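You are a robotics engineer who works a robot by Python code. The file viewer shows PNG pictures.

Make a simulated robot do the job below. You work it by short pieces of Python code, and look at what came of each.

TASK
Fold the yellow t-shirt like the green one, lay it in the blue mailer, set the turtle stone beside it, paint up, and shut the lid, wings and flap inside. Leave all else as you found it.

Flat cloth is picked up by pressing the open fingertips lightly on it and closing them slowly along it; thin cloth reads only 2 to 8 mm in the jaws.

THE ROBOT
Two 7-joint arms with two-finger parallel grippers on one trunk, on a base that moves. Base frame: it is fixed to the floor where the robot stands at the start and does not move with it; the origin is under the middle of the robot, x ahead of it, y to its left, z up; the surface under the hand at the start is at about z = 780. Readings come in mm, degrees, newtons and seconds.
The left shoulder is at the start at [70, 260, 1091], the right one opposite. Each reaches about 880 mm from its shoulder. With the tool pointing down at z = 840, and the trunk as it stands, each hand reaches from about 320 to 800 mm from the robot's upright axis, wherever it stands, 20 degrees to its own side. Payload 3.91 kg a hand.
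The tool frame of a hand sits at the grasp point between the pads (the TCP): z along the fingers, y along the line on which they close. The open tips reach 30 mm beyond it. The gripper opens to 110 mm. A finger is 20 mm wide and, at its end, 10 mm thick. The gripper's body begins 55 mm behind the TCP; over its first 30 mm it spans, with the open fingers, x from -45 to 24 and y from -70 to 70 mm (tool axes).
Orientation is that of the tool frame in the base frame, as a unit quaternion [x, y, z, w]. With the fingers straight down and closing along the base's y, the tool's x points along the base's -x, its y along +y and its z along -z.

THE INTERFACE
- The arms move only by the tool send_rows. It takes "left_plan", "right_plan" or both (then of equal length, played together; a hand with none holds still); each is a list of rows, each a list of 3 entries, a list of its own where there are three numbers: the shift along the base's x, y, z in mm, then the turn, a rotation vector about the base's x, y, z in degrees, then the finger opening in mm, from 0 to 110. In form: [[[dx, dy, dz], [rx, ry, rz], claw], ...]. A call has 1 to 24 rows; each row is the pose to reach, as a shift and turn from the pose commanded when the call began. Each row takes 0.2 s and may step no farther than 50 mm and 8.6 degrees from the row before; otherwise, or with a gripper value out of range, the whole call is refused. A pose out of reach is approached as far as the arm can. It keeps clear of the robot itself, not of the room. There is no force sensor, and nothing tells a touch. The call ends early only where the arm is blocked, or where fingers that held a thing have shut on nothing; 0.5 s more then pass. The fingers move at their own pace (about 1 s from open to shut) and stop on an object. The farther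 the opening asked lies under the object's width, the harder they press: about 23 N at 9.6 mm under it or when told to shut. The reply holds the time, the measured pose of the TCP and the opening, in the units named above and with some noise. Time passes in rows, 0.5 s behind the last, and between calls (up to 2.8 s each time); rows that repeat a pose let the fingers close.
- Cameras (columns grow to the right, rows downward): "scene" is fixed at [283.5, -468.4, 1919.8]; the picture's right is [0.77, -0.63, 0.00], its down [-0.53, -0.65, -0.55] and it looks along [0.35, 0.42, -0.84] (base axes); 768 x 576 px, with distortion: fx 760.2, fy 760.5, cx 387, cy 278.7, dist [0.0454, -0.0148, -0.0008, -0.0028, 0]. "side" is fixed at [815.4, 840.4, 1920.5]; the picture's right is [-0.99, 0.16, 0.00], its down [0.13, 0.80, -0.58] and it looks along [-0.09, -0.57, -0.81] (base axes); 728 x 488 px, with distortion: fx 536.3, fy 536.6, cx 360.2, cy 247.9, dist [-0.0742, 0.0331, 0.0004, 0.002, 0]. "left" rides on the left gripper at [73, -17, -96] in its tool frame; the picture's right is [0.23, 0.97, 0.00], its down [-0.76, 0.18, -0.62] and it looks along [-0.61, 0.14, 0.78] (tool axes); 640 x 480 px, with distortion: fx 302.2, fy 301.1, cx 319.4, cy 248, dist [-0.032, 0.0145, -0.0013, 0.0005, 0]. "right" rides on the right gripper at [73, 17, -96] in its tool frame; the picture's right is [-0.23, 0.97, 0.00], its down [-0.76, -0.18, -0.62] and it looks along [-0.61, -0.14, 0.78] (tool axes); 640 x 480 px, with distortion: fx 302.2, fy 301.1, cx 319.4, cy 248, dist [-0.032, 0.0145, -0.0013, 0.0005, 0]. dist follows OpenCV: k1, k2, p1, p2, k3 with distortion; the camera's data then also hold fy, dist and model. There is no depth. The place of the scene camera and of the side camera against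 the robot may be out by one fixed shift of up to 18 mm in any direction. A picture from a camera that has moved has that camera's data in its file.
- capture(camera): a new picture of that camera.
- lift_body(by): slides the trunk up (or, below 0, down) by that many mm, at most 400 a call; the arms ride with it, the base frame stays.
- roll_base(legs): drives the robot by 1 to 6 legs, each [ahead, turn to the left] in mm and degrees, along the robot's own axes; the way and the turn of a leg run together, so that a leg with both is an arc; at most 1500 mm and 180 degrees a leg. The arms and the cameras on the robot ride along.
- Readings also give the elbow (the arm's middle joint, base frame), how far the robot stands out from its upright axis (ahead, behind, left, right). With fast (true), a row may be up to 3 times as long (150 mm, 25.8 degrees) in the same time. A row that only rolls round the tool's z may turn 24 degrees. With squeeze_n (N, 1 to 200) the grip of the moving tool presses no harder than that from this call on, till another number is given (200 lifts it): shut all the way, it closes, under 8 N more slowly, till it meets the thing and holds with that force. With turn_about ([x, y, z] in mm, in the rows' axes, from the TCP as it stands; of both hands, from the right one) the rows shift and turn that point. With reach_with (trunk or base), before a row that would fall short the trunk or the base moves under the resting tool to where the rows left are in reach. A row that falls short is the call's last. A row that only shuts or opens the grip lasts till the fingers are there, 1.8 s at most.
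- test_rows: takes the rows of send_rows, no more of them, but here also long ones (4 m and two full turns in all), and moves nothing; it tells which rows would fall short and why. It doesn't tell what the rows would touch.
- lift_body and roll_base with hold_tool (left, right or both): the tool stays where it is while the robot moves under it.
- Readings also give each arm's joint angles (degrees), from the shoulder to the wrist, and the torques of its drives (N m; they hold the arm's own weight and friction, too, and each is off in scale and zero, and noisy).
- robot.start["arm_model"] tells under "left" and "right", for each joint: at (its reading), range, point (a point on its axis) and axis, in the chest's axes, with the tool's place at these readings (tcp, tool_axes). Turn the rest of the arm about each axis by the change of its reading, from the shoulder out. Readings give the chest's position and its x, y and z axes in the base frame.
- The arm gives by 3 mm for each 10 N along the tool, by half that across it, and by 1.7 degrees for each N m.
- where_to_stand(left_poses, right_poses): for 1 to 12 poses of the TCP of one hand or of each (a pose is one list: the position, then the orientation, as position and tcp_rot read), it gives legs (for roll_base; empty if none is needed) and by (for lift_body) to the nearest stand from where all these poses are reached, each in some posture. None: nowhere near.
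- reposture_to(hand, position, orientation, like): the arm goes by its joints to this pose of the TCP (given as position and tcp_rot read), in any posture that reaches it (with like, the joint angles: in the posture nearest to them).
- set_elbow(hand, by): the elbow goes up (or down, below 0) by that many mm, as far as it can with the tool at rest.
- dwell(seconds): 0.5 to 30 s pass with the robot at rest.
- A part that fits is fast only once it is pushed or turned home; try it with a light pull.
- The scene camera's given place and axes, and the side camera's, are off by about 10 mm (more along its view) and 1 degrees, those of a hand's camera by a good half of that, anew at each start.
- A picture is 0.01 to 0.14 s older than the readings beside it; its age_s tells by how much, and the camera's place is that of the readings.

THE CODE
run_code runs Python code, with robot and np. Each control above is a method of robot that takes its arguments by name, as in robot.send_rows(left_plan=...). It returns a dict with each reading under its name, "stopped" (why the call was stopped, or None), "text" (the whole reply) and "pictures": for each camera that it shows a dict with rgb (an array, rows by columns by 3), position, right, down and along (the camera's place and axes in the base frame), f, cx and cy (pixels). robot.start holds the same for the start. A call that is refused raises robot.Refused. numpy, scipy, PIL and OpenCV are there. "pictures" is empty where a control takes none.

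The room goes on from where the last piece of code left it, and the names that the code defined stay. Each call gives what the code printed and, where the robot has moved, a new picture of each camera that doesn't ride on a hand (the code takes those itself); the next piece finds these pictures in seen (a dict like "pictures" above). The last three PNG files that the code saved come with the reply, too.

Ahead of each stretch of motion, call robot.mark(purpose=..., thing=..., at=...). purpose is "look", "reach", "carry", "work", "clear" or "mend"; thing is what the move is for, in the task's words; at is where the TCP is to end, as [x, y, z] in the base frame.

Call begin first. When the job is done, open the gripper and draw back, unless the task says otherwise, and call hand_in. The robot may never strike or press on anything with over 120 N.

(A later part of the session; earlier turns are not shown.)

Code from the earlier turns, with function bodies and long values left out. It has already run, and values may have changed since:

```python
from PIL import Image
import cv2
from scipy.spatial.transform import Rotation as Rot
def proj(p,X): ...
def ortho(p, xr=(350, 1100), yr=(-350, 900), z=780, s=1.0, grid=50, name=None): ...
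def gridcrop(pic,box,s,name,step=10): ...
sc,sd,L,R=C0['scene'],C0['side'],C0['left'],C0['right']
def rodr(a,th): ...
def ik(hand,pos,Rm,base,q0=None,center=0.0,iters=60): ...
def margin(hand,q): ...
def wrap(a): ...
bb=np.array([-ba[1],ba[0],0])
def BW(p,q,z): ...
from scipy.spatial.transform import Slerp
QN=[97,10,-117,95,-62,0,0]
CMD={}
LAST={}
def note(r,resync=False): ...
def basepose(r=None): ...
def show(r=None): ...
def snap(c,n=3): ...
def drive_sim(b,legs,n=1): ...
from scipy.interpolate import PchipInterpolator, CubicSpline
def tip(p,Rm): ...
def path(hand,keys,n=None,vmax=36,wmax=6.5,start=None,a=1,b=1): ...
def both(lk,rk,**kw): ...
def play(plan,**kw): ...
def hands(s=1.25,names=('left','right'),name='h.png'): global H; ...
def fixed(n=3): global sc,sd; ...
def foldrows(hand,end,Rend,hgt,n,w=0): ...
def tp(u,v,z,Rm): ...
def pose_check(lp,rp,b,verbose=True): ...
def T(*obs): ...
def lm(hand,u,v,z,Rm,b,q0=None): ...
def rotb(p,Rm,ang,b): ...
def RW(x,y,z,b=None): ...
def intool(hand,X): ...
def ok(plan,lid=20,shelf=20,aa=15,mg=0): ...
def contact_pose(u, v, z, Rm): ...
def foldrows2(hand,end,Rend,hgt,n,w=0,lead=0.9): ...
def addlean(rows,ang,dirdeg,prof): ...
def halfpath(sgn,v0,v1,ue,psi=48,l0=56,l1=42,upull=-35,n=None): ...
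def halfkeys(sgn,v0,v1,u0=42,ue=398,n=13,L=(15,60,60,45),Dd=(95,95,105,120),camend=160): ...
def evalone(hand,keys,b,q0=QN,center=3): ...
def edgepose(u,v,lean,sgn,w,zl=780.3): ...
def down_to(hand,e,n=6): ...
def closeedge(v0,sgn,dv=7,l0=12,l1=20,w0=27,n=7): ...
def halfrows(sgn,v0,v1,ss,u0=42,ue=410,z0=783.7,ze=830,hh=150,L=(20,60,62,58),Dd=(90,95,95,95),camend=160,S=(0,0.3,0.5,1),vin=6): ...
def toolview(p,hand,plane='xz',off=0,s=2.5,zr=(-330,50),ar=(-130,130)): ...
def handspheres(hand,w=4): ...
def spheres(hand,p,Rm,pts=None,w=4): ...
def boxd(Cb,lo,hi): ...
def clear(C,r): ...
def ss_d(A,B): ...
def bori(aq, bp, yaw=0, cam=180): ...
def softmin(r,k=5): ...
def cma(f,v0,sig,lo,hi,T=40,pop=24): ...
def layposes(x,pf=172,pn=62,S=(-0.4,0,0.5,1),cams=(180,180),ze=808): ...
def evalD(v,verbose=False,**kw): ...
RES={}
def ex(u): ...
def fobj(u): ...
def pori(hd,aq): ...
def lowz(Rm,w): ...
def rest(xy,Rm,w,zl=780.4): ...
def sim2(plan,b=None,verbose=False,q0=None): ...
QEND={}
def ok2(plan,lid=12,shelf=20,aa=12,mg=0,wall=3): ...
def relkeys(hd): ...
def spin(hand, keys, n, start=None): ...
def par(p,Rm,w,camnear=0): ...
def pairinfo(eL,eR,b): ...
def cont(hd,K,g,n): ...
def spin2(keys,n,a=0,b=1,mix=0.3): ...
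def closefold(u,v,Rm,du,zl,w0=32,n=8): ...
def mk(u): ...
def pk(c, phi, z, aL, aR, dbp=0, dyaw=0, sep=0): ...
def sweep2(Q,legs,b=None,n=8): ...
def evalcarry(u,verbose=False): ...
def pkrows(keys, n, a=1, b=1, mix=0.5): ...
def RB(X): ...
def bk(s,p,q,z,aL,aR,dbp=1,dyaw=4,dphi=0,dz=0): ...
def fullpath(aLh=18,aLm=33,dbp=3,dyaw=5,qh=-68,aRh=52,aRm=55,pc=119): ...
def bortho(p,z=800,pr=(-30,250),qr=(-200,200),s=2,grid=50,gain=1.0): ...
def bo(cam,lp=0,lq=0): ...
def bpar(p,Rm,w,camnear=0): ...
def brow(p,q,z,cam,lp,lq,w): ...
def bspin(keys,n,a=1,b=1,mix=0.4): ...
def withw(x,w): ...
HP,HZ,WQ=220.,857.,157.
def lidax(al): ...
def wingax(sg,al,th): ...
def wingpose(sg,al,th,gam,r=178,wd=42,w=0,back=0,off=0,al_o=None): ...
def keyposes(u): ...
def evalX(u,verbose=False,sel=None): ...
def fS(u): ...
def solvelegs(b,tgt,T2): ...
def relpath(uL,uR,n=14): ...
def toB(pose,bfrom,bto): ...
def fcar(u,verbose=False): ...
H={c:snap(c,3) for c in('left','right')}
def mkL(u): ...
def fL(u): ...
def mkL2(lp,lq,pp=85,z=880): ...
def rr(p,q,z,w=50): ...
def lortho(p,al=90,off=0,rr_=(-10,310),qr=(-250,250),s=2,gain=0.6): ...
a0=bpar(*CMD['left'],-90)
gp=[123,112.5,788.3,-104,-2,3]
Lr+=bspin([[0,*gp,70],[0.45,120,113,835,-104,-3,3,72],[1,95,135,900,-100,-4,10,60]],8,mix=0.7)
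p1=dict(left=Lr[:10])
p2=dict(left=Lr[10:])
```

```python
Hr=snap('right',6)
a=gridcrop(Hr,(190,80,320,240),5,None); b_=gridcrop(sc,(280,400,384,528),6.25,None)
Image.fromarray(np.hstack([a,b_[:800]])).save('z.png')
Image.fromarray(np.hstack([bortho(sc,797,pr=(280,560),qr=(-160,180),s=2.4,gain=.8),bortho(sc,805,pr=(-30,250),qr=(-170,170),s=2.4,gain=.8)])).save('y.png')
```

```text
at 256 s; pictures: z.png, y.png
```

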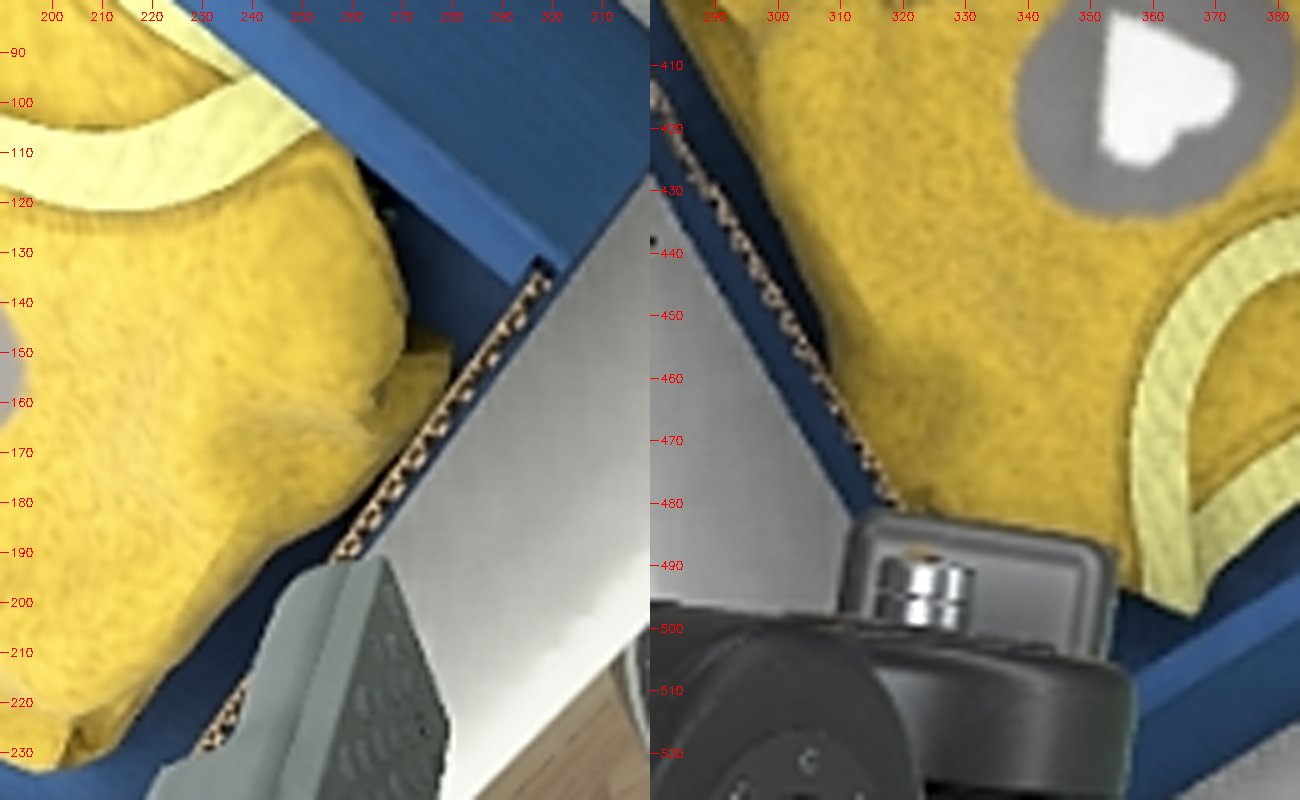

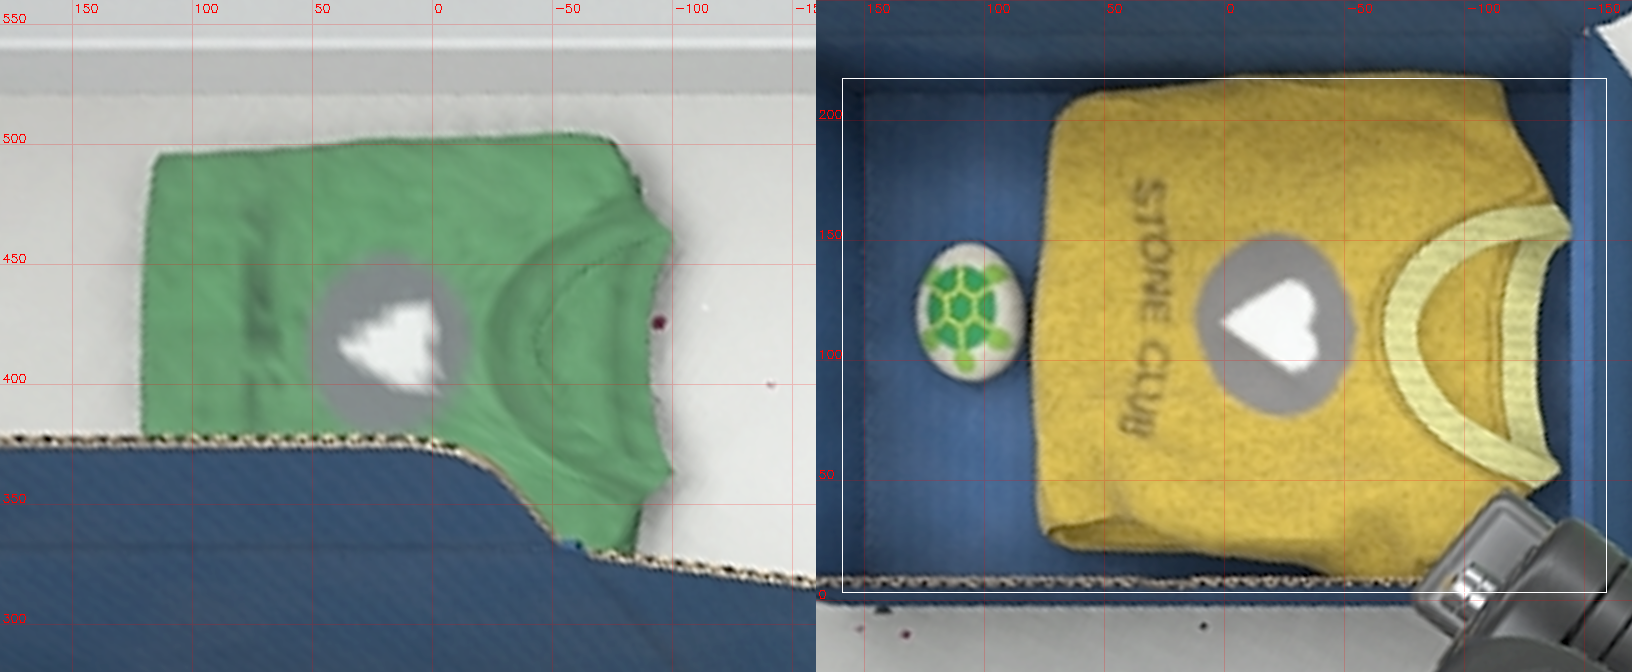

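```python
HP,HZ,WQ,LR,FL=220.,860.,157.5,216.,67.
def flapax(al,ph):
    r_,d_=lidax(al); t=np.radians(ph); return np.cos(t)*r_+np.sin(t)*d_, np.sin(t)*r_-np.cos(t)*d_   # along the flap, outward normal
def lidpts(al,thL,thR,ph,st=7):
    r_,d_=lidax(al); O=BW(HP,0,HZ); out={}
    R_,Q_=np.meshgrid(np.linspace(0,LR,24),np.linspace(-WQ,WQ,36)); out['panel']=O+R_.ravel()[:,None]*r_+Q_.ravel()[:,None]*bb
    f_,_=flapax(al,ph); S_,Q_=np.meshgrid(np.linspace(0,FL,9),np.linspace(-152,152,40)); out['flap']=O+LR*r_+S_.ravel()[:,None]*f_+Q_.ravel()[:,None]*bb
    for nm,sg,th in(('wl',1,thL),('wr',-1,thR)):
        _,w_,_=wingax(sg,al,th); Pw=[]
        for w in np.linspace(0,68,9):
            for r in np.linspace(np.interp(w,[0,10,25,43,68],[3,5,17,42,92]),207-26*w/68,22): Pw.append(O+sg*WQ*bb+r*r_+w*w_)
        out[nm]=np.array(Pw)
    return out
def ptd(A,P_,skip=0): return (np.linalg.norm(A[0][skip:,None]-P_[None],axis=2).min(1)-A[1][skip:]).min()-1.5
def wpose(sg,al,th,gam,w=0,back=0,al_o=None,off=0): return wingpose(sg,al,th,gam,r=190,wd=44,w=w,back=back,al_o=al_o,off=off)
def fpose(al,ph,yaw,w=0,back=0,s=44,q=-146,flip=1):
    # right hand on the flap's right end; yaw 0 = from the tip, 90 = from the side
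    r_,d_=lidax(al); f_,n_=flapax(al,ph); y_=np.radians(yaw); z=-(np.cos(y_)*f_-np.sin(y_)*bb); x=flip*(-np.sin(y_)*f_-np.cos(y_)*bb); 
    P_=BW(HP,q,HZ)+LR*r_+s*f_; return (P_-z*back,np.c_[x,np.cross(z,x),z],float(w))
def ppose(al,ph,el,az,q=20,s=42,gap=0,roll=0,w=0):
    # closed tips on the flap's outer face; the hand comes from the front, raised by el, swung toward +q by az
    r_,d_=lidax(al); f_,n_=flapax(al,ph); C_=BW(HP,q,HZ)+LR*r_+s*f_+(1.5+gap)*n_
    Rm=bo(0-az+roll,-(90-el)*np.cos(np.radians(az)),(90-el)*np.sin(np.radians(az)))
    c=np.array([(x,y,0) for x in(-10,10) for y in(-9-w/2,9+w/2)])@Rm.T; k=(c@n_).argmin(); c0=c[np.isclose(c@n_,(c@n_).min(),atol=1)].mean(0)
    return (tip(C_-c0+((c0@n_)-(c@n_).min())*n_,Rm),Rm,float(w))
def keysC(u):
    gam,yaw,el,az,flip=u[4:9]
    W=lambda sg:[wpose(sg,90,0,gam,44,45,72),wpose(sg,72,0,gam),wpose(sg,70,50,gam),wpose(sg,64,94,gam),wpose(sg,42,94,gam),wpose(sg,22,92,gam),wpose(sg,22,92,gam,20,50)]
    return {'left':W(1)+[ppose(40,80,el+10,az),ppose(16,101,el,az)],'right':W(-1)+[fpose(38,0,yaw,30,40,flip=flip),fpose(40,42,yaw,flip=flip),fpose(40,85,yaw,flip=flip)]}
def evalC(u,verbose=False):
    b=list(u[:4]); K=keysC(u); res=[]
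    for hd in K:
        q=np.array(QN,float)
        for i,(p,R_,w) in enumerate(K[hd]):
            q,e,pts=ik(hd,p,R_,b,q,center=6,iters=40); mg=min(margin(hd,q),q[3]-15,165-abs(wrap(q[6]))) if e<1.5 else -e
            A=spheres(hd,p,R_,pts,w); c=clear(*A)
            Cb=(A[0][:-5]-[b[0],b[1],0])@rodr([0,0,1],np.radians(b[2])); ch=(boxd(Cb,(-100,-170,b[3]-175),(128,170,b[3]+80))-A[1][:-5]).min()
            res.append([mg*2+8,c[2]-10,ch])
            if verbose: print(hd,i,np.r_[q[:6],wrap(q[6])].round(0),round(e,1),np.round(c[1:]),round(ch),pts[3].round(0),pts[4].round(0))
    leg=min(np.hypot(b[0]-534,b[1]-749),np.hypot(b[0]-412,b[1]+175))-310
    return np.r_[np.array(res).ravel(),leg]
for flip in(1,-1):
    bs=cma(lambda u:softmin(evalC([*u,flip])),[-20,100,-15,1100,22,70,45,15],[50,60,8,50,4,12,8,12],[-250,-100,-40,950,12,45,25,-10],[140,330,10,1330,30,90,60,50],T=28,pop=14); RES['C',flip]=bs
    print(flip,bs[0],bs[1].round(0)); print(evalC([*bs[1],flip],True).min())
```

```text
1 11.098291218323423 [ -92.    7.   -9. 1212.   12.   81.   36.   33.]
left 0 [ 111.   12. -131.   43.  -52.   40. -136.] 0.1 [199.  26.] 257 [ 378.  255. 1328.] [ 593.  164. 1320.]
left 1 [ 107.   23. -115.   64.  -58.   19. -133.] 0.0 [154.  90.] 281 [ 378.  321. 1307.] [ 563.  179. 1283.]
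left 2 [ 103.   31. -104.   88.  -61.   -9.  -73.] 0.0 [140. 145.] 299 [ 371.  369. 1281.] [ 502.  175. 1261.]
left 3 [ 104.   25. -108.   98.  -66.  -27.  -13.] 0.0 [127. 180.] 287 [ 381.  329. 1287.] [ 453.  113. 1236.]
left 4 [  94.   24. -116.  114.  -68.  -67.    5.] 0.1 [ 76. 285.] 259 [ 389.  324. 1221.] [ 383.  111. 1126.]
left 5 [  82.   17. -130.  108.  -61.  -99.   11.] 0.1 [ 20. 306.] 237 [ 388.  285. 1143.] [354. 107. 995.]
left 6 [  75.   24. -120.  118.  -57. -108.   -3.] 0.1 [ 28. 341.] 189 [ 373.  331. 1107.] [319. 130. 999.]
left 7 [ 101.   22. -107.  115.  -50.  -34.  -37.] 0.0 [119. 255.] 264 [ 387.  312. 1270.] [ 379.   85. 1210.]
left 8 [  74.   30. -107.  116.  -14.  -55.  -78.] 0.0 [  8. 350.] 227 [ 364.  367. 1112.] [ 354.  146. 1037.]
right 0 [ 109.    3. -136.   34.  -49.   46. -133.] 0.1 [199.  26.] 243 [ 298. -315. 1315.] [ 531. -287. 1313.]
right 1 [ 106.   15. -115.   58.  -58.   21. -133.] 0.0 [154.  90.] 265 [ 284. -385. 1304.] [ 500. -297. 1282.]
right 2 [ 102.   23. -103.   83.  -61.   -9.  -73.] 0.0 [140. 145.] 285 [ 268. -434. 1280.] [ 443. -279. 1261.]
right 3 [ 103.   17. -107.   93.  -66.  -26.  -13.] 0.0 [127. 180.] 272 [ 284. -396. 1285.] [ 411. -205. 1236.]
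right 4 [  94.   15. -116.  109.  -69.  -64.    8.] 0.1 [ 76. 287.] 266 [ 294. -390. 1225.] [ 342. -183. 1126.]
right 5 [  82.   11. -128.  103.  -60.  -97.    9.] 0.1 [ 20. 316.] 242 [ 296. -362. 1139.] [ 314. -177.  996.]
right 6 [  75.   18. -118.  114.  -56. -107.   -7.] 0.1 [ 28. 350.] 196 [ 271. -404. 1101.] [ 275. -193. 1000.]
right 7 [  86.   47. -119.   92.   21.   39.   29.] 0.0 [130. 281.] 334 [ 170. -559. 1179.] [ 345. -464. 1057.]
right 8 [  77.   43. -113.   90.   26.   35.  -13.] 0.0 [ 76. 311.] 320 [ 184. -538. 1133.] [ 346. -427. 1005.]
right 9 [  68.   37. -110.   76.   36.   46.  -51.] 0.0 [ 48. 311.] 300 [ 195. -509. 1085.] [ 361. -422.  946.]
15.915030690134742
-1 1.0933011670130939 [-109.   57.  -10. 1291.   23.   67.   50.   46.]
left 0 [ 100.   12. -130.   35.  -38.   44. -132.] 0.1 [199.  28.] 268 [ 380.  292. 1336.] [ 599.  217. 1305.]
left 1 [  96.   21. -113.   56.  -46.   22. -136.] 0.0 [154.  94.] 286 [ 379.  350. 1317.] [ 570.  223. 1271.]
left 2 [ 86.  32. -95.  86. -47. -24. -85.] 0.0 [142. 156.] 305 [ 364.  416. 1264.] [ 492.  222. 1234.]
left 3 [ 78.  22. -88.  91. -64. -56. -30.] 0.0 [130. 200.] 283 [ 372.  357. 1220.] [ 449.  136. 1205.]
left 4 [  86.   16. -132.  101.  -19.  -82.  -27.] 0.1 [ 75. 291.] 272 [ 379.  322. 1241.] [ 374.  150. 1083.]
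left 5 [  72.    1. -143.   80.  -54. -102.   20.] 0.1 [ 21. 333.] 226 [ 348.  230. 1151.] [339.  96. 959.]
left 6 [  68.    6. -134.   89.  -55. -113.   14.] 0.1 [ 22. 351.] 226 [ 343.  265. 1126.] [305. 109. 956.]
left 7 [ 104.    8. -128.   96.  -31.  -10.  -46.] 0.0 [113. 236.] 256 [ 373.  267. 1367.] [ 409.   78. 1235.]
left 8 [  81.   18. -118.   96.  -22.  -31.  -70.] 0.0 [ 11. 301.] 275 [ 375.  330. 1218.] [ 392.  129. 1100.]
right 0 [  95.    6. -145.   19.  -21.   61. -123.] 0.1 [199.  28.] 262 [ 287. -297. 1300.] [ 517. -334. 1284.]
right 1 [  96.   17. -119.   46.  -43.   32. -141.] 0.0 [154.  94.] 280 [ 266. -358. 1315.] [ 494. -329. 1268.]
right 2 [ 86.  32. -95.  82. -44. -17. -93.] 0.0 [142. 156.] 307 [ 218. -442. 1264.] [ 414. -317. 1232.]
right 3 [ 77.  27. -86.  91. -55. -53. -43.] 0.0 [130. 200.] 290 [ 232. -408. 1213.] [ 390. -236. 1199.]
right 4 [  83.   22. -140.  100.   31.  -74.  -71.] 0.2 [ 75. 323.] 275 [ 246. -388. 1225.] [ 296. -251. 1042.]
right 5 [  38.   21.  -98.   75.   73.  -30. -135.] 0.1 [ 21. 430.] 203 [ 118. -354. 1002.] [ 219. -200.  857.]
right 6 [  23.   22.  -78.   87.   67.  -18. -151.] 0.0 [ 22. 459.] 195 [  41. -349.  959.] [ 165. -176.  863.]
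right 7 [  71.   51.  -98.   90.   -1.   31. -167.] 0.0 [142. 281.] 334 [ 113. -525. 1203.] [ 308. -437. 1108.]
right 8 [ 58.  44. -96.  83.  21.  32. 157.] 0.0 [ 76. 322.] 304 [ 122. -490. 1134.] [ 297. -398. 1009.]
right 9 [ 47.  29. -87.  52.  42.  60. 132.] 0.0 [ 36. 368.] 243 [ 143. -408. 1057.] [ 322. -373.  910.]
3.308433130518722
at 256 s; pictures: none, as the robot has not moved
```

```python
bs=cma(lambda u:softmin(evalC([*u,1]))+0.02*u[1],[-92,40,-11,1212,13,80,38,30],[25,30,4,30,2,6,6,8],[-200,-100,-40,950,11,45,25,-10],[140,330,10,1330,30,90,60,50],T=30,pop=14); RES['C2']=bs
print(bs[0],bs[1].round(0)); print(evalC([*bs[1],1],True).min())
Image.fromarray(np.hstack([ortho(p,(-700,400),(-700,700),z=0,s=0.55,grid=100) for p in(sc,sd)])).save('z.png')
```

```text
15.870375476853535 [ -42.  208.   -7. 1323.   11.   81.   25.   50.]
left 0 [  99.  -12. -132.   33.  -47.   32. -119.] 0.2 [199.  26.] 228 [ 409.  315. 1360.] [ 592.  174. 1323.]
left 1 [  94.   -4. -114.   51.  -54.    9. -121.] 0.0 [154.  90.] 242 [ 425.  360. 1340.] [ 570.  184. 1287.]
left 2 [  88.    1. -100.   69.  -62.  -21.  -67.] 0.0 [140. 145.] 249 [ 431.  387. 1306.] [ 521.  175. 1266.]
left 3 [ 83.  -7. -98.  69. -71. -39. -15.] 0.1 [127. 178.] 234 [ 417.  340. 1276.] [ 475.  116. 1239.]
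left 4 [  70.   -4. -103.   81.  -61.  -77.  -13.] 0.0 [ 76. 288.] 215 [ 399.  357. 1188.] [ 400.  132. 1124.]
left 5 [  67.  -14. -134.   71.  -36.  -90.  -10.] 0.1 [ 19. 322.] 188 [ 367.  308. 1160.] [ 347.  137. 1001.]
left 6 [  63.  -10. -126.   80.  -43. -101.  -11.] 0.1 [ 28. 335.] 182 [ 364.  328. 1139.] [ 313.  141. 1006.]
left 7 [  87.   -4. -123.   91.  -10.  -37.  -64.] 0.0 [119. 247.] 240 [ 423.  358. 1287.] [ 406.  163. 1160.]
left 8 [  60.    1. -120.   78.   21.  -33. -103.] 0.0 [  6. 344.] 193 [ 372.  399. 1118.] [363. 209. 980.]
right 0 [ 101.   28. -131.   43.  -47.   36. -150.] 0.0 [199.  26.] 299 [ 318. -256. 1372.] [ 546. -283. 1328.]
right 1 [  96.   39. -115.   60.  -52.   16. -153.] 0.0 [154.  90.] 319 [ 282. -309. 1343.] [ 509. -291. 1288.]
right 2 [ 86.  50. -97.  84. -52. -11. -99.] 0.0 [140. 145.] 338 [ 228. -360. 1303.] [ 444. -281. 1261.]
right 3 [ 78.  51. -91.  99. -53. -35. -49.] 0.0 [127. 178.] 337 [ 220. -361. 1269.] [ 411. -232. 1231.]
right 4 [ 56.  58. -98. 109.  16. -51. -94.] 0.0 [ 76. 295.] 290 [ 145. -384. 1193.] [ 284. -241. 1071.]
right 5 [  34.   47.  -96.   91.   61.  -30. -122.] 0.0 [ 19. 401.] 287 [ 118. -332. 1089.] [ 218. -207.  918.]
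right 6 [  22.   50.  -86.  100.   64.  -26. -133.] 0.0 [ 28. 430.] 265 [  68. -340. 1078.] [ 168. -192.  926.]
right 7 [ 57.  57. -79.  61. -33.  75. -19.] 0.0 [129. 280.] 337 [ 156. -382. 1201.] [ 366. -423. 1106.]
right 8 [ 48.  54. -75.  64. -13.  73. -45.] 0.0 [ 76. 311.] 323 [ 148. -369. 1163.] [ 350. -387. 1047.]
right 9 [ 46.  44. -78.  46.   7.  87. -74.] 0.0 [ 48. 309.] 290 [ 180. -325. 1124.] [ 362. -374.  985.]
15.846914652798517
at 256 s; pictures: z.png
```

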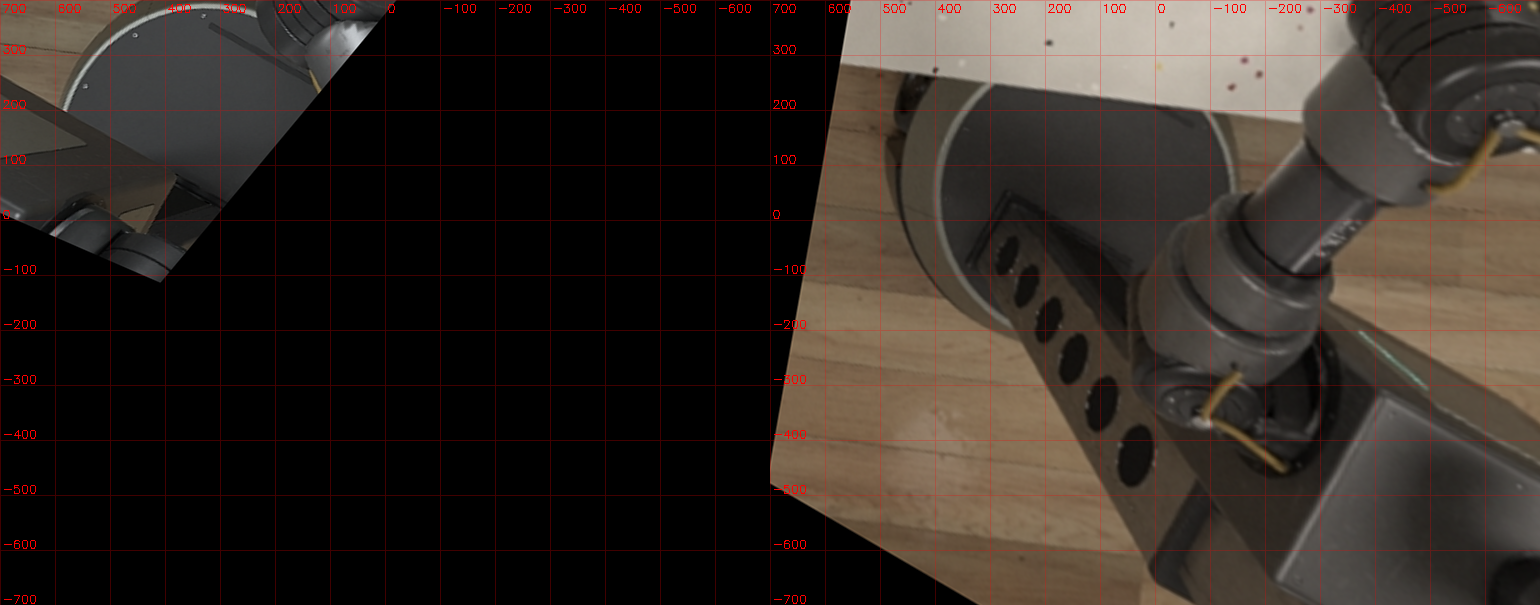

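```python
def wingpath(sg,gam,n=30,aend=23):
    S=[0,0.12,0.34,0.56,1]; fa=PchipInterpolator(S,[72,71.5,69,62,aend]); ft=PchipInterpolator(S,[0,16,58,93,92])
    return [wpose(sg,float(fa(s)),float(ft(s)),gam) for s in np.linspace(0,1,n)]
def dense(b,gam=13,verbose=False):
    out=[]
    for hd,sg in(('left',1),('right',-1)):
        rows=[wpose(sg,90,0,gam,44,45,72)]+wingpath(sg,gam,16)+[wpose(sg,23,92,gam,20,50)]
        q=ik(hd,rows[0][0],rows[0][1],b,np.array(QN,float),center=6)[0]; ms=[]; dq=0; sh=[]
        for p,R_,w in rows:
            q2,e,pts=ik(hd,p,R_,b,q,center=3,iters=30); dq=max(dq,abs(q2-q).max()); q=q2; ms.append(min(margin(hd,q),q[3]-15,168-abs(wrap(q[6]))) if e<1.5 else -e); sh.append(clear(*spheres(hd,p,R_,pts))[2])
            if verbose: print(hd,np.r_[q[:6],wrap(q[6])].round(0),pts[3].round(0))
        out+= [hd,int(min(ms)),int(np.argmin(ms)),int(dq),int(min(sh))]
    return out
for bx,by,h in((-43,245,-7),(-50,190,-7),(-70,110,-7),(-85,20,-7)):
    for cz in(1150,1230,1310): print((bx,by,h,cz),dense([bx,by,h,cz]))
```

```text
(-43, 245, -7, 1150) ['left', -64, 17, 21, 25, 'right', -15, 0, 37, 25]
(-43, 245, -7, 1230) ['left', -9, 15, 28, 25, 'right', 1, 0, 31, 25]
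(-43, 245, -7, 1310) ['left', 4, 0, 24, 25, 'right', 5, 1, 28, 25]
(-50, 190, -7, 1150) ['left', -62, 17, 27, 25, 'right', 1, 0, 55, 25]
(-50, 190, -7, 1230) ['left', -58, 17, 23, 25, 'right', 9, 0, 39, 25]
(-50, 190, -7, 1310) ['left', 11, 17, 21, 25, 'right', 9, 0, 28, 25]
(-70, 110, -7, 1150) ['left', -54, 17, 28, 25, 'right', 1, 15, 51, 25]
(-70, 110, -7, 1230) ['left', -59, 17, 24, 25, 'right', 6, 17, 59, 25]
(-70, 110, -7, 1310) ['left', 8, 16, 20, 25, 'right', 8, 17, 42, 25]
(-85, 20, -7, 1150) ['left', -8, 15, 62, 25, 'right', -9, 15, 63, 25]
(-85, 20, -7, 1230) ['left', 7, 17, 24, 25, 'right', 6, 17, 23, 25]
(-85, 20, -7, 1310) ['left', 1, 15, 46, 25, 'right', 1, 15, 40, 25]
at 256 s; pictures: none, as the robot has not moved
```

```python
def dense(b,gam=13,aend=29,verbose=False):
    out=[]
    for hd,sg in(('left',1),('right',-1)):
        rows=[wpose(sg,90,0,32,44,45,70),wpose(sg,90,0,28,44,0,70)]+wingpath(sg,gam,16,aend)+[wpose(sg,aend,92,gam,20,45)]
        q=ik(hd,rows[0][0],rows[0][1],b,np.array(QN,float),center=6)[0]; ms=[]; dq=[]; sh=[]
        for p,R_,w in rows:
            q2,e,pts=ik(hd,p,R_,b,q,center=3,iters=30); dq.append(abs(q2-q).max()); q=q2; ms.append(min(margin(hd,q),q[3]-15,168-abs(wrap(q[6]))) if e<1.5 else -e); sh.append(clear(*spheres(hd,p,R_,pts))[2])
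            if verbose: print(hd,np.r_[q[:6],wrap(q[6])].round(0),pts[3].round(0))
        out+= [hd,int(min(ms)),int(np.argmin(ms)),int(max(dq[3:])),int(min(sh))]
    return out
for bx,by,h in((-43,245,-7),(-50,190,-7),(-70,110,-7),(-20,110,-7),(-85,20,-7),(-30,20,-7)):
    for cz in(1150,1230,1310): print((bx,by,h,cz),dense([bx,by,h,cz]))
```

```text
(-43, 245, -7, 1150) ['left', -46, 18, 17, 39, 'right', -221, 18, 48, 39]
(-43, 245, -7, 1230) ['left', -41, 18, 16, 39, 'right', -4, 0, 25, 39]
(-43, 245, -7, 1310) ['left', 6, 1, 14, 39, 'right', -3, 0, 20, 39]
(-50, 190, -7, 1150) ['left', -40, 18, 18, 39, 'right', 3, 0, 43, 39]
(-50, 190, -7, 1230) ['left', -42, 18, 18, 39, 'right', 11, 1, 35, 39]
(-50, 190, -7, 1310) ['left', 13, 10, 16, 39, 'right', 8, 1, 25, 39]
(-70, 110, -7, 1150) ['left', -30, 18, 18, 39, 'right', 2, 17, 57, 39]
(-70, 110, -7, 1230) ['left', -38, 18, 20, 39, 'right', 4, 18, 67, 39]
(-70, 110, -7, 1310) ['left', 14, 17, 17, 39, 'right', 8, 18, 36, 39]
(-20, 110, -7, 1150) ['left', -53, 18, 19, 39, 'right', 2, 18, 61, 39]
(-20, 110, -7, 1230) ['left', -60, 18, 20, 39, 'right', 1, 15, 45, 39]
(-20, 110, -7, 1310) ['left', -62, 18, 20, 39, 'right', 7, 16, 58, 39]
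(-85, 20, -7, 1150) ['left', -35, 18, 23, 39, 'right', -37, 18, 25, 39]
(-85, 20, -7, 1230) ['left', 15, 18, 18, 39, 'right', 15, 18, 19, 39]
(-85, 20, -7, 1310) ['left', 1, 17, 51, 39, 'right', 1, 17, 44, 39]
(-30, 20, -7, 1150) ['left', -58, 18, 21, 39, 'right', -62, 18, 23, 39]
(-30, 20, -7, 1230) ['left', -23, 16, 68, 39, 'right', -24, 16, 65, 39]
(-30, 20, -7, 1310) ['left', 5, 18, 20, 39, 'right', 5, 18, 20, 39]
at 256 s; pictures: none, as the robot has not moved
```

```python
def fposeL(al,ph,yaw,w=0,back=0,s=48,q=157,sg=1,dph=0):
    r_,d_=lidax(al); f0,_=flapax(al,ph); f_,n_=flapax(al,ph+dph); y_=np.radians(yaw); z=-(np.cos(y_)*f_+sg*np.sin(y_)*bb); x=np.sin(y_)*f_-sg*np.cos(y_)*bb
    P_=BW(HP,sg*q,HZ)+LR*r_+(s+25*np.cos(y_))*f0; return (P_-z*back,np.c_[x,np.cross(z,x),z],float(w))
def sidepose(sg,al,th,e,tau,r=150,wd=28,gap=0,roll=0,w=0):
    r_,w_,n_=wingax(sg,al,th); C_=BW(HP,sg*WQ,HZ)+r*r_+wd*w_-(1.5+gap)*n_
    az=180-sg*tau; Rm=bo(az-180+roll,(90-e)*np.cos(np.radians(az)),(90-e)*np.sin(np.radians(az)))
    c=np.array([(x,y,0) for x in(-10,10) for y in(-9-w/2,9+w/2)])@Rm.T; h=-(c@n_); c0=c[h<h.min()+2].mean(0)
    return (tip(C_-c0+(h.min()+c0@n_)*n_,Rm),Rm,float(w))
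def chk(hd,rows,b,lids=None,q0=None):
    q=np.array(LAST[hd+'_joint angles'] if q0 is None else q0,float)
    for i,(p,R_,w) in enumerate(rows):
        q,e,pts=ik(hd,p,R_,b,q,center=5,iters=50); A=spheres(hd,p,R_,pts,w); c=clear(*A)
        Cb=(A[0][:-5]-[b[0],b[1],0])@rodr([0,0,1],np.radians(b[2])); ch=(boxd(Cb,(-100,-170,b[3]-175),(128,170,b[3]+80))-A[1][:-5]).min()
        ex='' if lids is None else {k:round(ptd(A,v,8)) for k,v in lidpts(*lids[i]).items()}
        print(hd,i,np.r_[q[:6],wrap(q[6])].round(0),round(e,1),'wall,shelf',np.round(c[1:]),'chest',round(ch),'elb',pts[3].round(0),ex)
    return q
b=basepose()
for cz in(1019,1150):
    bb_=[*b[:3],cz]; print(cz)
    chk('left',[fposeL(90,0,70,40,45),fposeL(90,0,70),fposeL(88,50,70),fposeL(85,100,70)],bb_,[(90,0,0,0),(90,0,0,0),(88,0,0,50),(85,0,0,100)])
    for hd,sg in(('left',1),('right',-1)):
        chk(hd,[wingpose(sg,85,t,60,r=145,wd=58) for t in(25,50,75)]+[sidepose(sg,al,93,35,70) for al in(80,55,28)],bb_)
    chk('right',[ppose(28,80,55,-35,q=-40),ppose(15,101,50,-35,q=-40)],bb_)
```

```text
1019
left 0 [118.  57. -87. 106. -35.  28. -75.] 0.0 wall,shelf [274.  15.] chest 334 elb [ 659.  575. 1132.] {'panel': 119, 'flap': 100, 'wl': 95, 'wr': 417}
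left 1 [115.  52. -85. 106. -34.  22. -75.] 0.0 wall,shelf [258.  30.] chest 327 elb [ 674.  541. 1130.] {'panel': 75, 'flap': 55, 'wl': 66, 'wr': 372}
left 2 [ 115.   56.  -86.  130.  -31.  -12. -113.] 0.0 wall,shelf [203. 110.] chest 237 elb [ 666.  566. 1122.] {'panel': 75, 'flap': 55, 'wl': 54, 'wr': 372}
left 3 [ 88.  58. -81. 140.  -2. -34. 168.] 0.1 wall,shelf [129. 198.] chest 199 elb [ 681.  569. 1016.] {'panel': 71, 'flap': 55, 'wl': 31, 'wr': 367}
left 0 [117.  58. -95. 137. -44. -18. -56.] 0.0 wall,shelf [126. 146.] chest 221 elb [ 660.  582. 1118.] 
left 1 [ 155.   17. -146.  143.  -28.  -41.   -5.] 11.1 wall,shelf [124. 142.] chest 142 elb [ 536.  410. 1341.] 
left 2 [ 151.   -8. -129.  142.  -71.  -26.   59.] 0.1 wall,shelf [123. 192.] chest 83 elb [ 465.  250. 1335.] 
left 3 [ 129.   52. -106.  133.  -40.   -6.  -51.] 0.0 wall,shelf [132. 123.] chest 222 elb [ 650.  559. 1171.] 
left 4 [ 150.   38. -146.  143.   -9.  -18.  -49.] 3.5 wall,shelf [ 96. 137.] chest 171 elb [ 594.  518. 1275.] 
left 5 [ 139.   36. -146.  143.   -4.  -22.  -57.] 35.3 wall,shelf [35. 95.] chest 135 elb [ 635.  486. 1239.] 
right 0 [ 109.   40. -107.   70.  -29.   57. -110.] 0.0 wall,shelf [126. 162.] chest 313 elb [ 228. -376. 1113.] 
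right 1 [105.  52. -94.  98. -31.  18. -91.] 0.0 wall,shelf [124. 183.] chest 337 elb [ 161. -405. 1084.] 
right 2 [106.  51. -91. 116. -39. -18. -66.] 0.0 wall,shelf [123. 200.] chest 298 elb [ 164. -403. 1089.] 
right 3 [ 113.   35. -105.   67.  -48.   60. -120.] 0.0 wall,shelf [132. 148.] chest 300 elb [ 249. -358. 1137.] 
right 4 [ 108.   46.  -98.   84.  -49.   51. -118.] 0.0 wall,shelf [ 96. 204.] chest 325 elb [ 192. -392. 1103.] 
right 5 [ 100.   53.  -95.   94.  -47.   44. -119.] 0.0 wall,shelf [ 35. 276.] chest 342 elb [ 157. -409. 1062.] 
right 0 [ 126.   43. -100.  142.  -53.    3.  -40.] 0.1 wall,shelf [ 64. 298.] chest 165 elb [ 177. -363. 1193.] 
right 1 [ 141.   31. -146.  143.  -12.  -14.  -54.] 3.5 wall,shelf [  8. 343.] chest 172 elb [ 191. -309. 1262.] 
1150
left 0 [105.  61. -92. 115. -25.  18. -84.] 0.0 wall,shelf [274.   9.] chest 324 elb [ 665.  592. 1202.] {'panel': 119, 'flap': 100, 'wl': 95, 'wr': 417}
left 1 [101.  56. -90. 114. -24.  13. -85.] 0.0 wall,shelf [258.  20.] chest 321 elb [ 683.  556. 1195.] {'panel': 75, 'flap': 55, 'wl': 66, 'wr': 372}
left 2 [  94.   58.  -90.  135.  -16.  -23. -134.] 0.0 wall,shelf [203. 102.] chest 232 elb [ 679.  571. 1165.] {'panel': 75, 'flap': 55, 'wl': 54, 'wr': 372}
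left 3 [ 61.  56. -84. 137.  20. -26. 135.] 0.0 wall,shelf [129. 198.] chest 199 elb [ 660.  571. 1037.] {'panel': 71, 'flap': 55, 'wl': 31, 'wr': 367}
left 0 [ 91.  61. -97. 137. -26. -33. -81.] 0.0 wall,shelf [126. 140.] chest 222 elb [ 672.  586. 1151.] 
left 1 [ 126.   19. -146.  143.  -26.  -69.  -17.] 12.7 wall,shelf [124.  16.] chest 148 elb [ 657.  359. 1343.] 
left 2 [ 127.  -22. -146.  142.  -83.  -46.   85.] 21.1 wall,shelf [123. 133.] chest 104 elb [ 509.  134. 1337.] 
left 3 [ 96.  55. -93. 135. -40. -23. -67.] 0.0 wall,shelf [132. 105.] chest 227 elb [ 687.  553. 1174.] 
left 4 [ 119.   43. -141.  143.   -2.  -37.  -74.] 3.8 wall,shelf [96. 66.] chest 171 elb [ 685.  498. 1267.] 
left 5 [  94.   48. -128.  143.   -0.  -45.  -91.] 12.1 wall,shelf [ 35. 130.] chest 135 elb [ 701.  510. 1150.] 
right 0 [  97.   41. -109.   72.  -21.   51. -116.] 0.0 wall,shelf [126. 162.] chest 322 elb [ 235. -385. 1176.] 
right 1 [  90.   52.  -96.   98.  -21.   12. -101.] 0.0 wall,shelf [124. 183.] chest 342 elb [ 164. -410. 1146.] 
right 2 [ 86.  53. -92. 116. -22. -26. -83.] 0.0 wall,shelf [123. 200.] chest 309 elb [ 162. -410. 1132.] 
right 3 [  99.   38. -102.   72.  -43.   51. -125.] 0.0 wall,shelf [132. 147.] chest 316 elb [ 251. -376. 1191.] 
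right 4 [  93.   47.  -97.   85.  -44.   43. -126.] 0.0 wall,shelf [ 96. 204.] chest 334 elb [ 197. -400. 1161.] 
right 5 [  85.   52.  -96.   91.  -41.   38. -130.] 0.0 wall,shelf [ 35. 271.] chest 341 elb [ 168. -408. 1124.] 
right 0 [ 110.   40. -114.  143.  -45.  -22.  -52.] 0.3 wall,shelf [ 64. 298.] chest 172 elb [ 228. -376. 1246.] 
right 1 [  91.   45. -107.  140.  -41.  -32.  -68.] 0.1 wall,shelf [  8. 343.] chest 172 elb [ 208. -397. 1148.]
at 256 s; pictures: none, as the robot has not moved
```

```python
def keysD():
    K={}
    K['left']=[fposeL(90,0,75,40,45),fposeL(90,0,75),fposeL(88,50,75),fposeL(85,100,75)]+[wingpose(1,85,t,60,r=145,wd=58) for t in(20,50,75)]+[sidepose(1,al,93,35,70) for al in(80,55,28)]+[brow(25,60,862,0,-15,15,0)]
    K['right']=[wingpose(-1,85,t,60,r=145,wd=58) for t in(20,50,75)]+[sidepose(-1,al,93,35,70) for al in(80,55,28)]+[ppose(28,80,50,-30,q=-40),ppose(15,101,45,-30,q=-40)]
    return K
KD=keysD()
def evalE(b,verbose=False):
    b=list(b); res=[]
    for hd in KD:
        q=np.array(QN,float)
        for i,(p,R_,w) in enumerate(KD[hd]):
            q,e,pts=ik(hd,p,R_,b,q,center=6,iters=40); mg=min(margin(hd,q),q[3]-15,165-abs(wrap(q[6]))) if e<1.5 else -e
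            A=spheres(hd,p,R_,pts,w); c=clear(*A); res.append([mg*2,c[2]+10])
            if verbose: print(hd,i,np.r_[q[:6],wrap(q[6])].round(0),round(e,1),np.round(c[1:]),pts[3].round(0))
    return np.array(res).ravel()
for b_ in((-20,235,-12),(-45,245,-7),(-30,190,-10),(-20,150,-10),(0,100,-7),(20,20,-7),(60,20,-7)):
    print(b_,[int(evalE([*b_,cz]).min()) for cz in(1019,1100,1180)])
_=evalE([-20,150,-10,1019],True)
```

```text
(-20, 235, -12) [-27, -11, 0]
(-45, 245, -7) [-71, -243, -43]
(-30, 190, -10) [-27, -12, -2]
(-20, 150, -10) [-21, -7, 3]
(0, 100, -7) [-19, -4, 6]
(20, 20, -7) [-15, 0, 6]
(60, 20, -7) [-69, -57, -34]
left 0 [ 110.   17. -101.   36.  -16.   73.  -89.] 0.0 [270.  28.] [ 454.  414. 1138.]
left 1 [108.  14. -99.  36. -17.  69. -89.] 0.0 [250.  39.] [ 456.  391. 1132.]
left 2 [ 109.   31. -101.   78.   -3.   32. -130.] 0.0 [199. 120.] [ 441.  506. 1123.]
left 3 [ 100.   36. -105.   89.   16.   19.  176.] 0.0 [132. 193.] [ 444.  531. 1069.]
left 4 [105.  35. -95.  81. -31.  22. -94.] 0.0 [127. 158.] [ 441.  526. 1100.]
left 5 [105.  34. -91. 103. -40. -21. -65.] 0.0 [124. 183.] [ 441.  524. 1104.]
left 6 [ 115.   18. -100.  105.  -63.  -41.  -20.] 0.0 [123. 200.] [ 442.  424. 1168.]
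left 7 [109.  31. -97.  82. -38.  24. -87.] 0.0 [132. 148.] [ 440.  504. 1129.]
left 8 [105.  37. -93.  98. -38.  13. -83.] 0.0 [ 96. 204.] [ 434.  541. 1102.]
left 9 [ 98.  41. -92. 108. -36.   4. -84.] 0.0 [ 35. 268.] [ 433.  560. 1060.]
left 10 [ 115.    3. -102.   97.  -63.    7.   10.] 0.0 [ 13. 257.] [ 433.  323. 1174.]
right 0 [ 110.   42. -112.   57.  -29.   59. -111.] 0.0 [127. 158.] [ 243. -398. 1111.]
right 1 [106.  56. -96.  92. -33.   9. -88.] 0.0 [124. 183.] [ 175. -452. 1082.]
right 2 [107.  53. -93. 108. -43. -26. -62.] 0.0 [123. 200.] [ 192. -440. 1091.]
right 3 [ 112.   41. -105.   59.  -50.   55. -117.] 0.0 [132. 148.] [ 247. -389. 1129.]
right 4 [ 107.   52.  -96.   79.  -50.   43. -113.] 0.0 [ 96. 204.] [ 196. -438. 1092.]
right 5 [  99.   59.  -93.   91.  -46.   36. -112.] 0.0 [ 35. 276.] [ 163. -461. 1051.]
right 6 [121.  41. -98. 135. -64. -11. -26.] 0.1 [ 63. 309.] [ 225. -385. 1173.]
right 7 [ 113.   43. -103.  138.  -58.  -27.  -31.] 0.1 [  7. 355.] [ 238. -397. 1127.]
at 256 s; pictures: none, as the robot has not moved
```

```python
KD['left'][3]=fposeL(90,78,75)
b=basepose()
for legs in([[-140,17]],[[-140,30],[0,-12]],[[0,17],[-130,0]],[[0,17],[-165,0]],[[0,30],[-150,0],[0,-14]],[[0,52],[-180,0],[0,-33]],[[0,55],[-150,0],[0,-38]]):
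    e=drive_sim(b,legs)[-1]; print(legs,np.round(e[:3]),[int(evalE([*e[:3],cz]).min()) for cz in(1019,1100,1180)])
_=evalE([19,249,-12.3,1019],True)
```

```text
[[-140, 17]] [ 15. 271. -12.] [16, 7, -6]
[[-140, 30], [0, -12]] [ 12. 256. -11.] [13, 7, -6]
[[0, 17], [-130, 0]] [ 19. 249. -12.] [11, 5, -8]
[[0, 17], [-165, 0]] [-15. 257. -12.] [-418, 7, -5]
[[0, 30], [-150, 0], [0, -14]] [ -4. 220. -13.] [18, 4, -8]
[[0, 52], [-180, 0], [0, -33]] [-20. 152. -10.] [13, 4, -7]
[[0, 55], [-150, 0], [0, -38]] [ 11. 157. -12.] [4, 0, -14]
left 0 [110.  17. -96.  51. -17.  55. -86.] 0.0 [270.  28.] [ 502.  495. 1143.]
left 1 [108.  12. -95.  48. -18.  53. -87.] 0.0 [250.  39.] [ 503.  461. 1136.]
left 2 [ 110.   25. -100.   83.   -4.   19. -127.] 0.0 [199. 120.] [ 500.  546. 1133.]
left 3 [ 105.   27. -101.   88.    3.   10. -155.] 0.0 [167. 151.] [ 506.  556. 1106.]
left 4 [104.  29. -93.  87. -31.  10. -87.] 0.0 [127. 158.] [ 504.  568. 1103.]
left 5 [107.  23. -92. 104. -46. -30. -53.] 0.0 [124. 183.] [ 505.  532. 1123.]
left 6 [ 121.    2. -107.  100.  -67.  -37.   -3.] 0.0 [123. 200.] [ 462.  405. 1208.]
left 7 [ 113.   24. -102.   87.  -31.   15.  -75.] 0.0 [132. 148.] [ 494.  539. 1153.]
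left 8 [109.  28. -98. 102. -33.   3. -72.] 0.0 [ 96. 199.] [ 498.  564. 1129.]
left 9 [102.  30. -97. 111. -33.  -8. -73.] 0.0 [ 35. 256.] [ 507.  573. 1084.]
left 10 [ 116.  -10. -102.   86.  -63.    9.   15.] 0.0 [ 13. 244.] [ 448.  324. 1174.]
right 0 [ 110.   40. -121.   40.  -28.   77. -117.] 0.0 [127. 158.] [ 269. -303. 1109.]
right 1 [106.  61. -95.  84. -36.  22. -97.] 0.0 [124. 183.] [ 161. -373. 1074.]
right 2 [105.  63. -91. 104. -40. -15. -73.] 0.0 [123. 200.] [ 152. -377. 1070.]
right 3 [ 116.   38. -121.   43.  -52.   74. -129.] 0.0 [132. 148.] [ 270. -290. 1140.]
right 4 [ 112.   53. -106.   66.  -57.   57. -129.] 0.0 [ 96. 204.] [ 202. -348. 1107.]
right 5 [ 103.   62.  -99.   79.  -53.   48. -127.] 0.0 [ 35. 276.] [ 161. -375. 1063.]
right 6 [119.  58. -94. 136. -65.  -3. -43.] 0.1 [ 63. 309.] [ 162. -360. 1126.]
right 7 [108.  62. -97. 138. -56. -18. -50.] 0.1 [  7. 355.] [ 156. -374. 1080.]
at 256 s; pictures: none, as the robot has not moved
```

```python
best=[]
for L_ in(-120,-135,-150):
    for T_ in(10,15,20):
        e=drive_sim(b,[[L_,T_]])[-1]; best.append((round(softmin(evalE([*e[:3],1019])),1),int(evalE([*e[:3],1019]).min()),L_,T_))
print(sorted(best)[::-1])
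_,_,L_,T_=max(best); legs=[[L_,T_]]
Q={hd:np.array(LAST[hd+'_joint angles']) for hd in('left','right')}; m=sweep2(Q,legs,n=10); print(legs,m)
if m.min()>20:
    robot.mark(purpose='reach',thing='mailer lid flap',at=[float(x) for x in fposeL(90,0,75)[0]])
    r=robot.roll_base(legs=legs); note(r,True); show(); print(r['stopped'])
```

```text
[(np.float64(13.1), 18, -135, 15), (np.float64(10.0), 12, -120, 10), (np.float64(9.4), 11, -120, 15), (np.float64(8.1), 12, -150, 20), (np.float64(6.1), 9, -135, 20), (np.float64(0.9), 2, -120, 20), (np.float64(-6.5), -6, -150, 15), (np.float64(-171.4), -171, -150, 10), (np.float64(-417.8), -414, -135, 10)]
[[-135, 15]] [57.9 39.8 49.2]
t 257.8 stopped None base [  21.2  271.4  -14.2 1018.9]
left [477.4 243.5 928.9] dev [0. 0. 0.] [0. 0. 0.] w 59.1 q [ 127.   19. -104.  119.  -64.   21.  -64.] elb [464.0, 524.0, 1235.0] tq [18.13, 0.81, 7.11, -3.53, 0.18, -0.14, -0.33]
right [ 401.8 -106.9  968. ] dev [0. 0. 0.] [0. 0. 0.] w 40.4 q [ 132.   50. -109.  117.  -71.   33.    1.] elb [157.0, -308.0, 1192.0] tq [18.56, -6.04, 8.54, -4.47, 0.72, 0.14, 0.1]
None
at 258 s; pictures: scene, side
```

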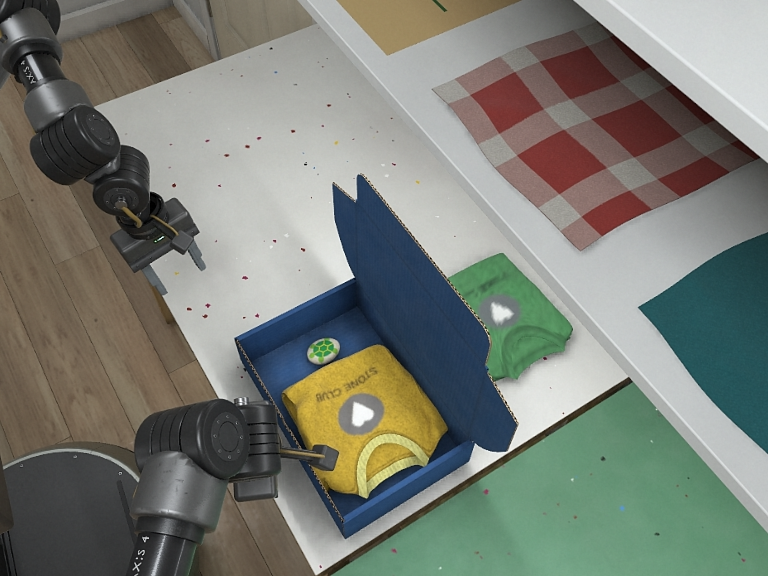

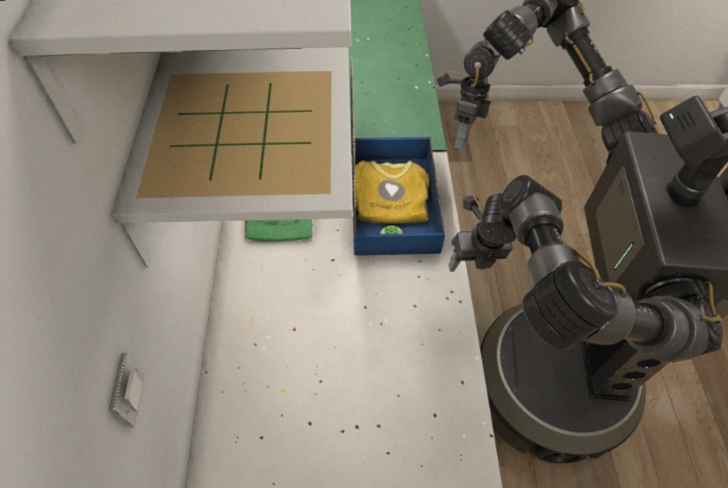

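```python
def wfork(sg,al,th,tho,gam=60,r=148,wd=58,w=0,back=0,off=0):
    P_=wingpose(sg,al,th,gam,r=r,wd=wd,off=off)[0]; R_=wingpose(sg,al,tho,gam)[1]; return (P_-R_[:,2]*back,R_,float(w))
def lidclear(plan,lid,skip=0,b=None):
    b=b or basepose(); out={}
    for hd,rows in plan.items():
        q=np.array(LAST[hd+'_joint angles'],float); m=[]
        for i,(p,R_,w) in enumerate(rows):
            q,e,pts=ik(hd,p,R_,b,q,center=3,iters=25); A=spheres(hd,p,R_,pts,w); L_=lidpts(*(lid[i] if isinstance(lid,list) else lid)); m.append([ptd(A,v,skip) for v in L_.values()])
        m=np.array(m); out[hd]={k:(int(m[:,j].min()),int(m[:,j].argmin())) for j,k in enumerate(L_)}
    return out
YAW=84
gF=fposeL(90,0,YAW,36,0,s=47); pre=fposeL(90,0,YAW,40,60,s=47)
Rm_=Slerp([0,1],Rot.from_matrix([CMD['left'][1],pre[1]]))(0.62).as_matrix()
lk=[(BW(135,285,1040),Rm_,48),pre,gF]
preR=wfork(-1,90,0,28,w=46,back=55)
Rr_=Slerp([0,1],Rot.from_matrix([CMD['right'][1],preR[1]]))(0.6).as_matrix()
rk=[(BW(70,-205,1005),Rr_,44),preR]
p1=both(lk,rk,wmax=7.2); print(sim2(p1)); print(lidclear(p1,(90,0,0,0))); print(QEND)
```

```text
{'left': {'n': 18, 'step': [35.0, 6.1], 'margin': 22, 'j7': (-95, -66), 'lid': 10, 'wall': 126, 'shelf': 49, 'tab': 197}, 'right': {'n': 18, 'step': [22.4, 6.7], 'margin': -11, 'j7': (-113, -3), 'lid': 16, 'wall': 85, 'shelf': 122, 'tab': 200}, 'aa': 239}
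{'left': {'panel': (42, 17), 'flap': (11, 16), 'wl': (33, 10), 'wr': (288, 17)}, 'right': {'panel': (69, 17), 'flap': (88, 17), 'wl': (305, 0), 'wr': (16, 16)}}
{'left': array([100.5,  15. , -80.6,  52.4, -23.5,  44.8, -94.9]), 'right': array([ 105.5,   34.6, -126.3,   18. ,    0.3,   89.9,  -85.2])}
at 258 s; pictures: none, as the robot has not moved
```

```python
p1=dict(left=path('left',lk,wmax=7.2)); print(lidclear(p1,(90,0,0,0)))
if ok2(p1,lid=5,shelf=35): play(p1)
fixed(2); hands(names=('left',),s=1.6)
```

```text
{'left': {'panel': (42, 16), 'flap': (11, 15), 'wl': (35, 10), 'wr': (288, 16)}}
{'left': {'n': 17, 'step': [37.2, 6.4], 'margin': 22, 'j7': (-94, -66), 'lid': 10, 'wall': 126, 'shelf': 49, 'tab': 197}, 'aa': 231}
t 261.7 stopped None base [  20.7  271.8  -14.2 1018.9]
left [ 707.1   76.3 1126.4] dev [-0.5  0.1  0.8] [ 0.1 -0.3 -0.1] w 37.1 q [101.  15. -82.  53. -21.  45. -93.] elb [524.0, 484.0, 1095.0] tq [27.17, 0.47, 8.51, 0.33, 1.72, -0.07, -0.28]
right [ 401.4 -106.4  968.4] dev [-0.4  0.5  0.4] [-0.  -0.   0.1] w 40.4 q [ 132.   50. -109.  117.  -71.   33.    1.] elb [157.0, -308.0, 1192.0] tq [18.27, -5.58, 9.1, -3.97, 0.79, 0.02, 0.06]
at 262 s; pictures: scene, side, h.png
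```

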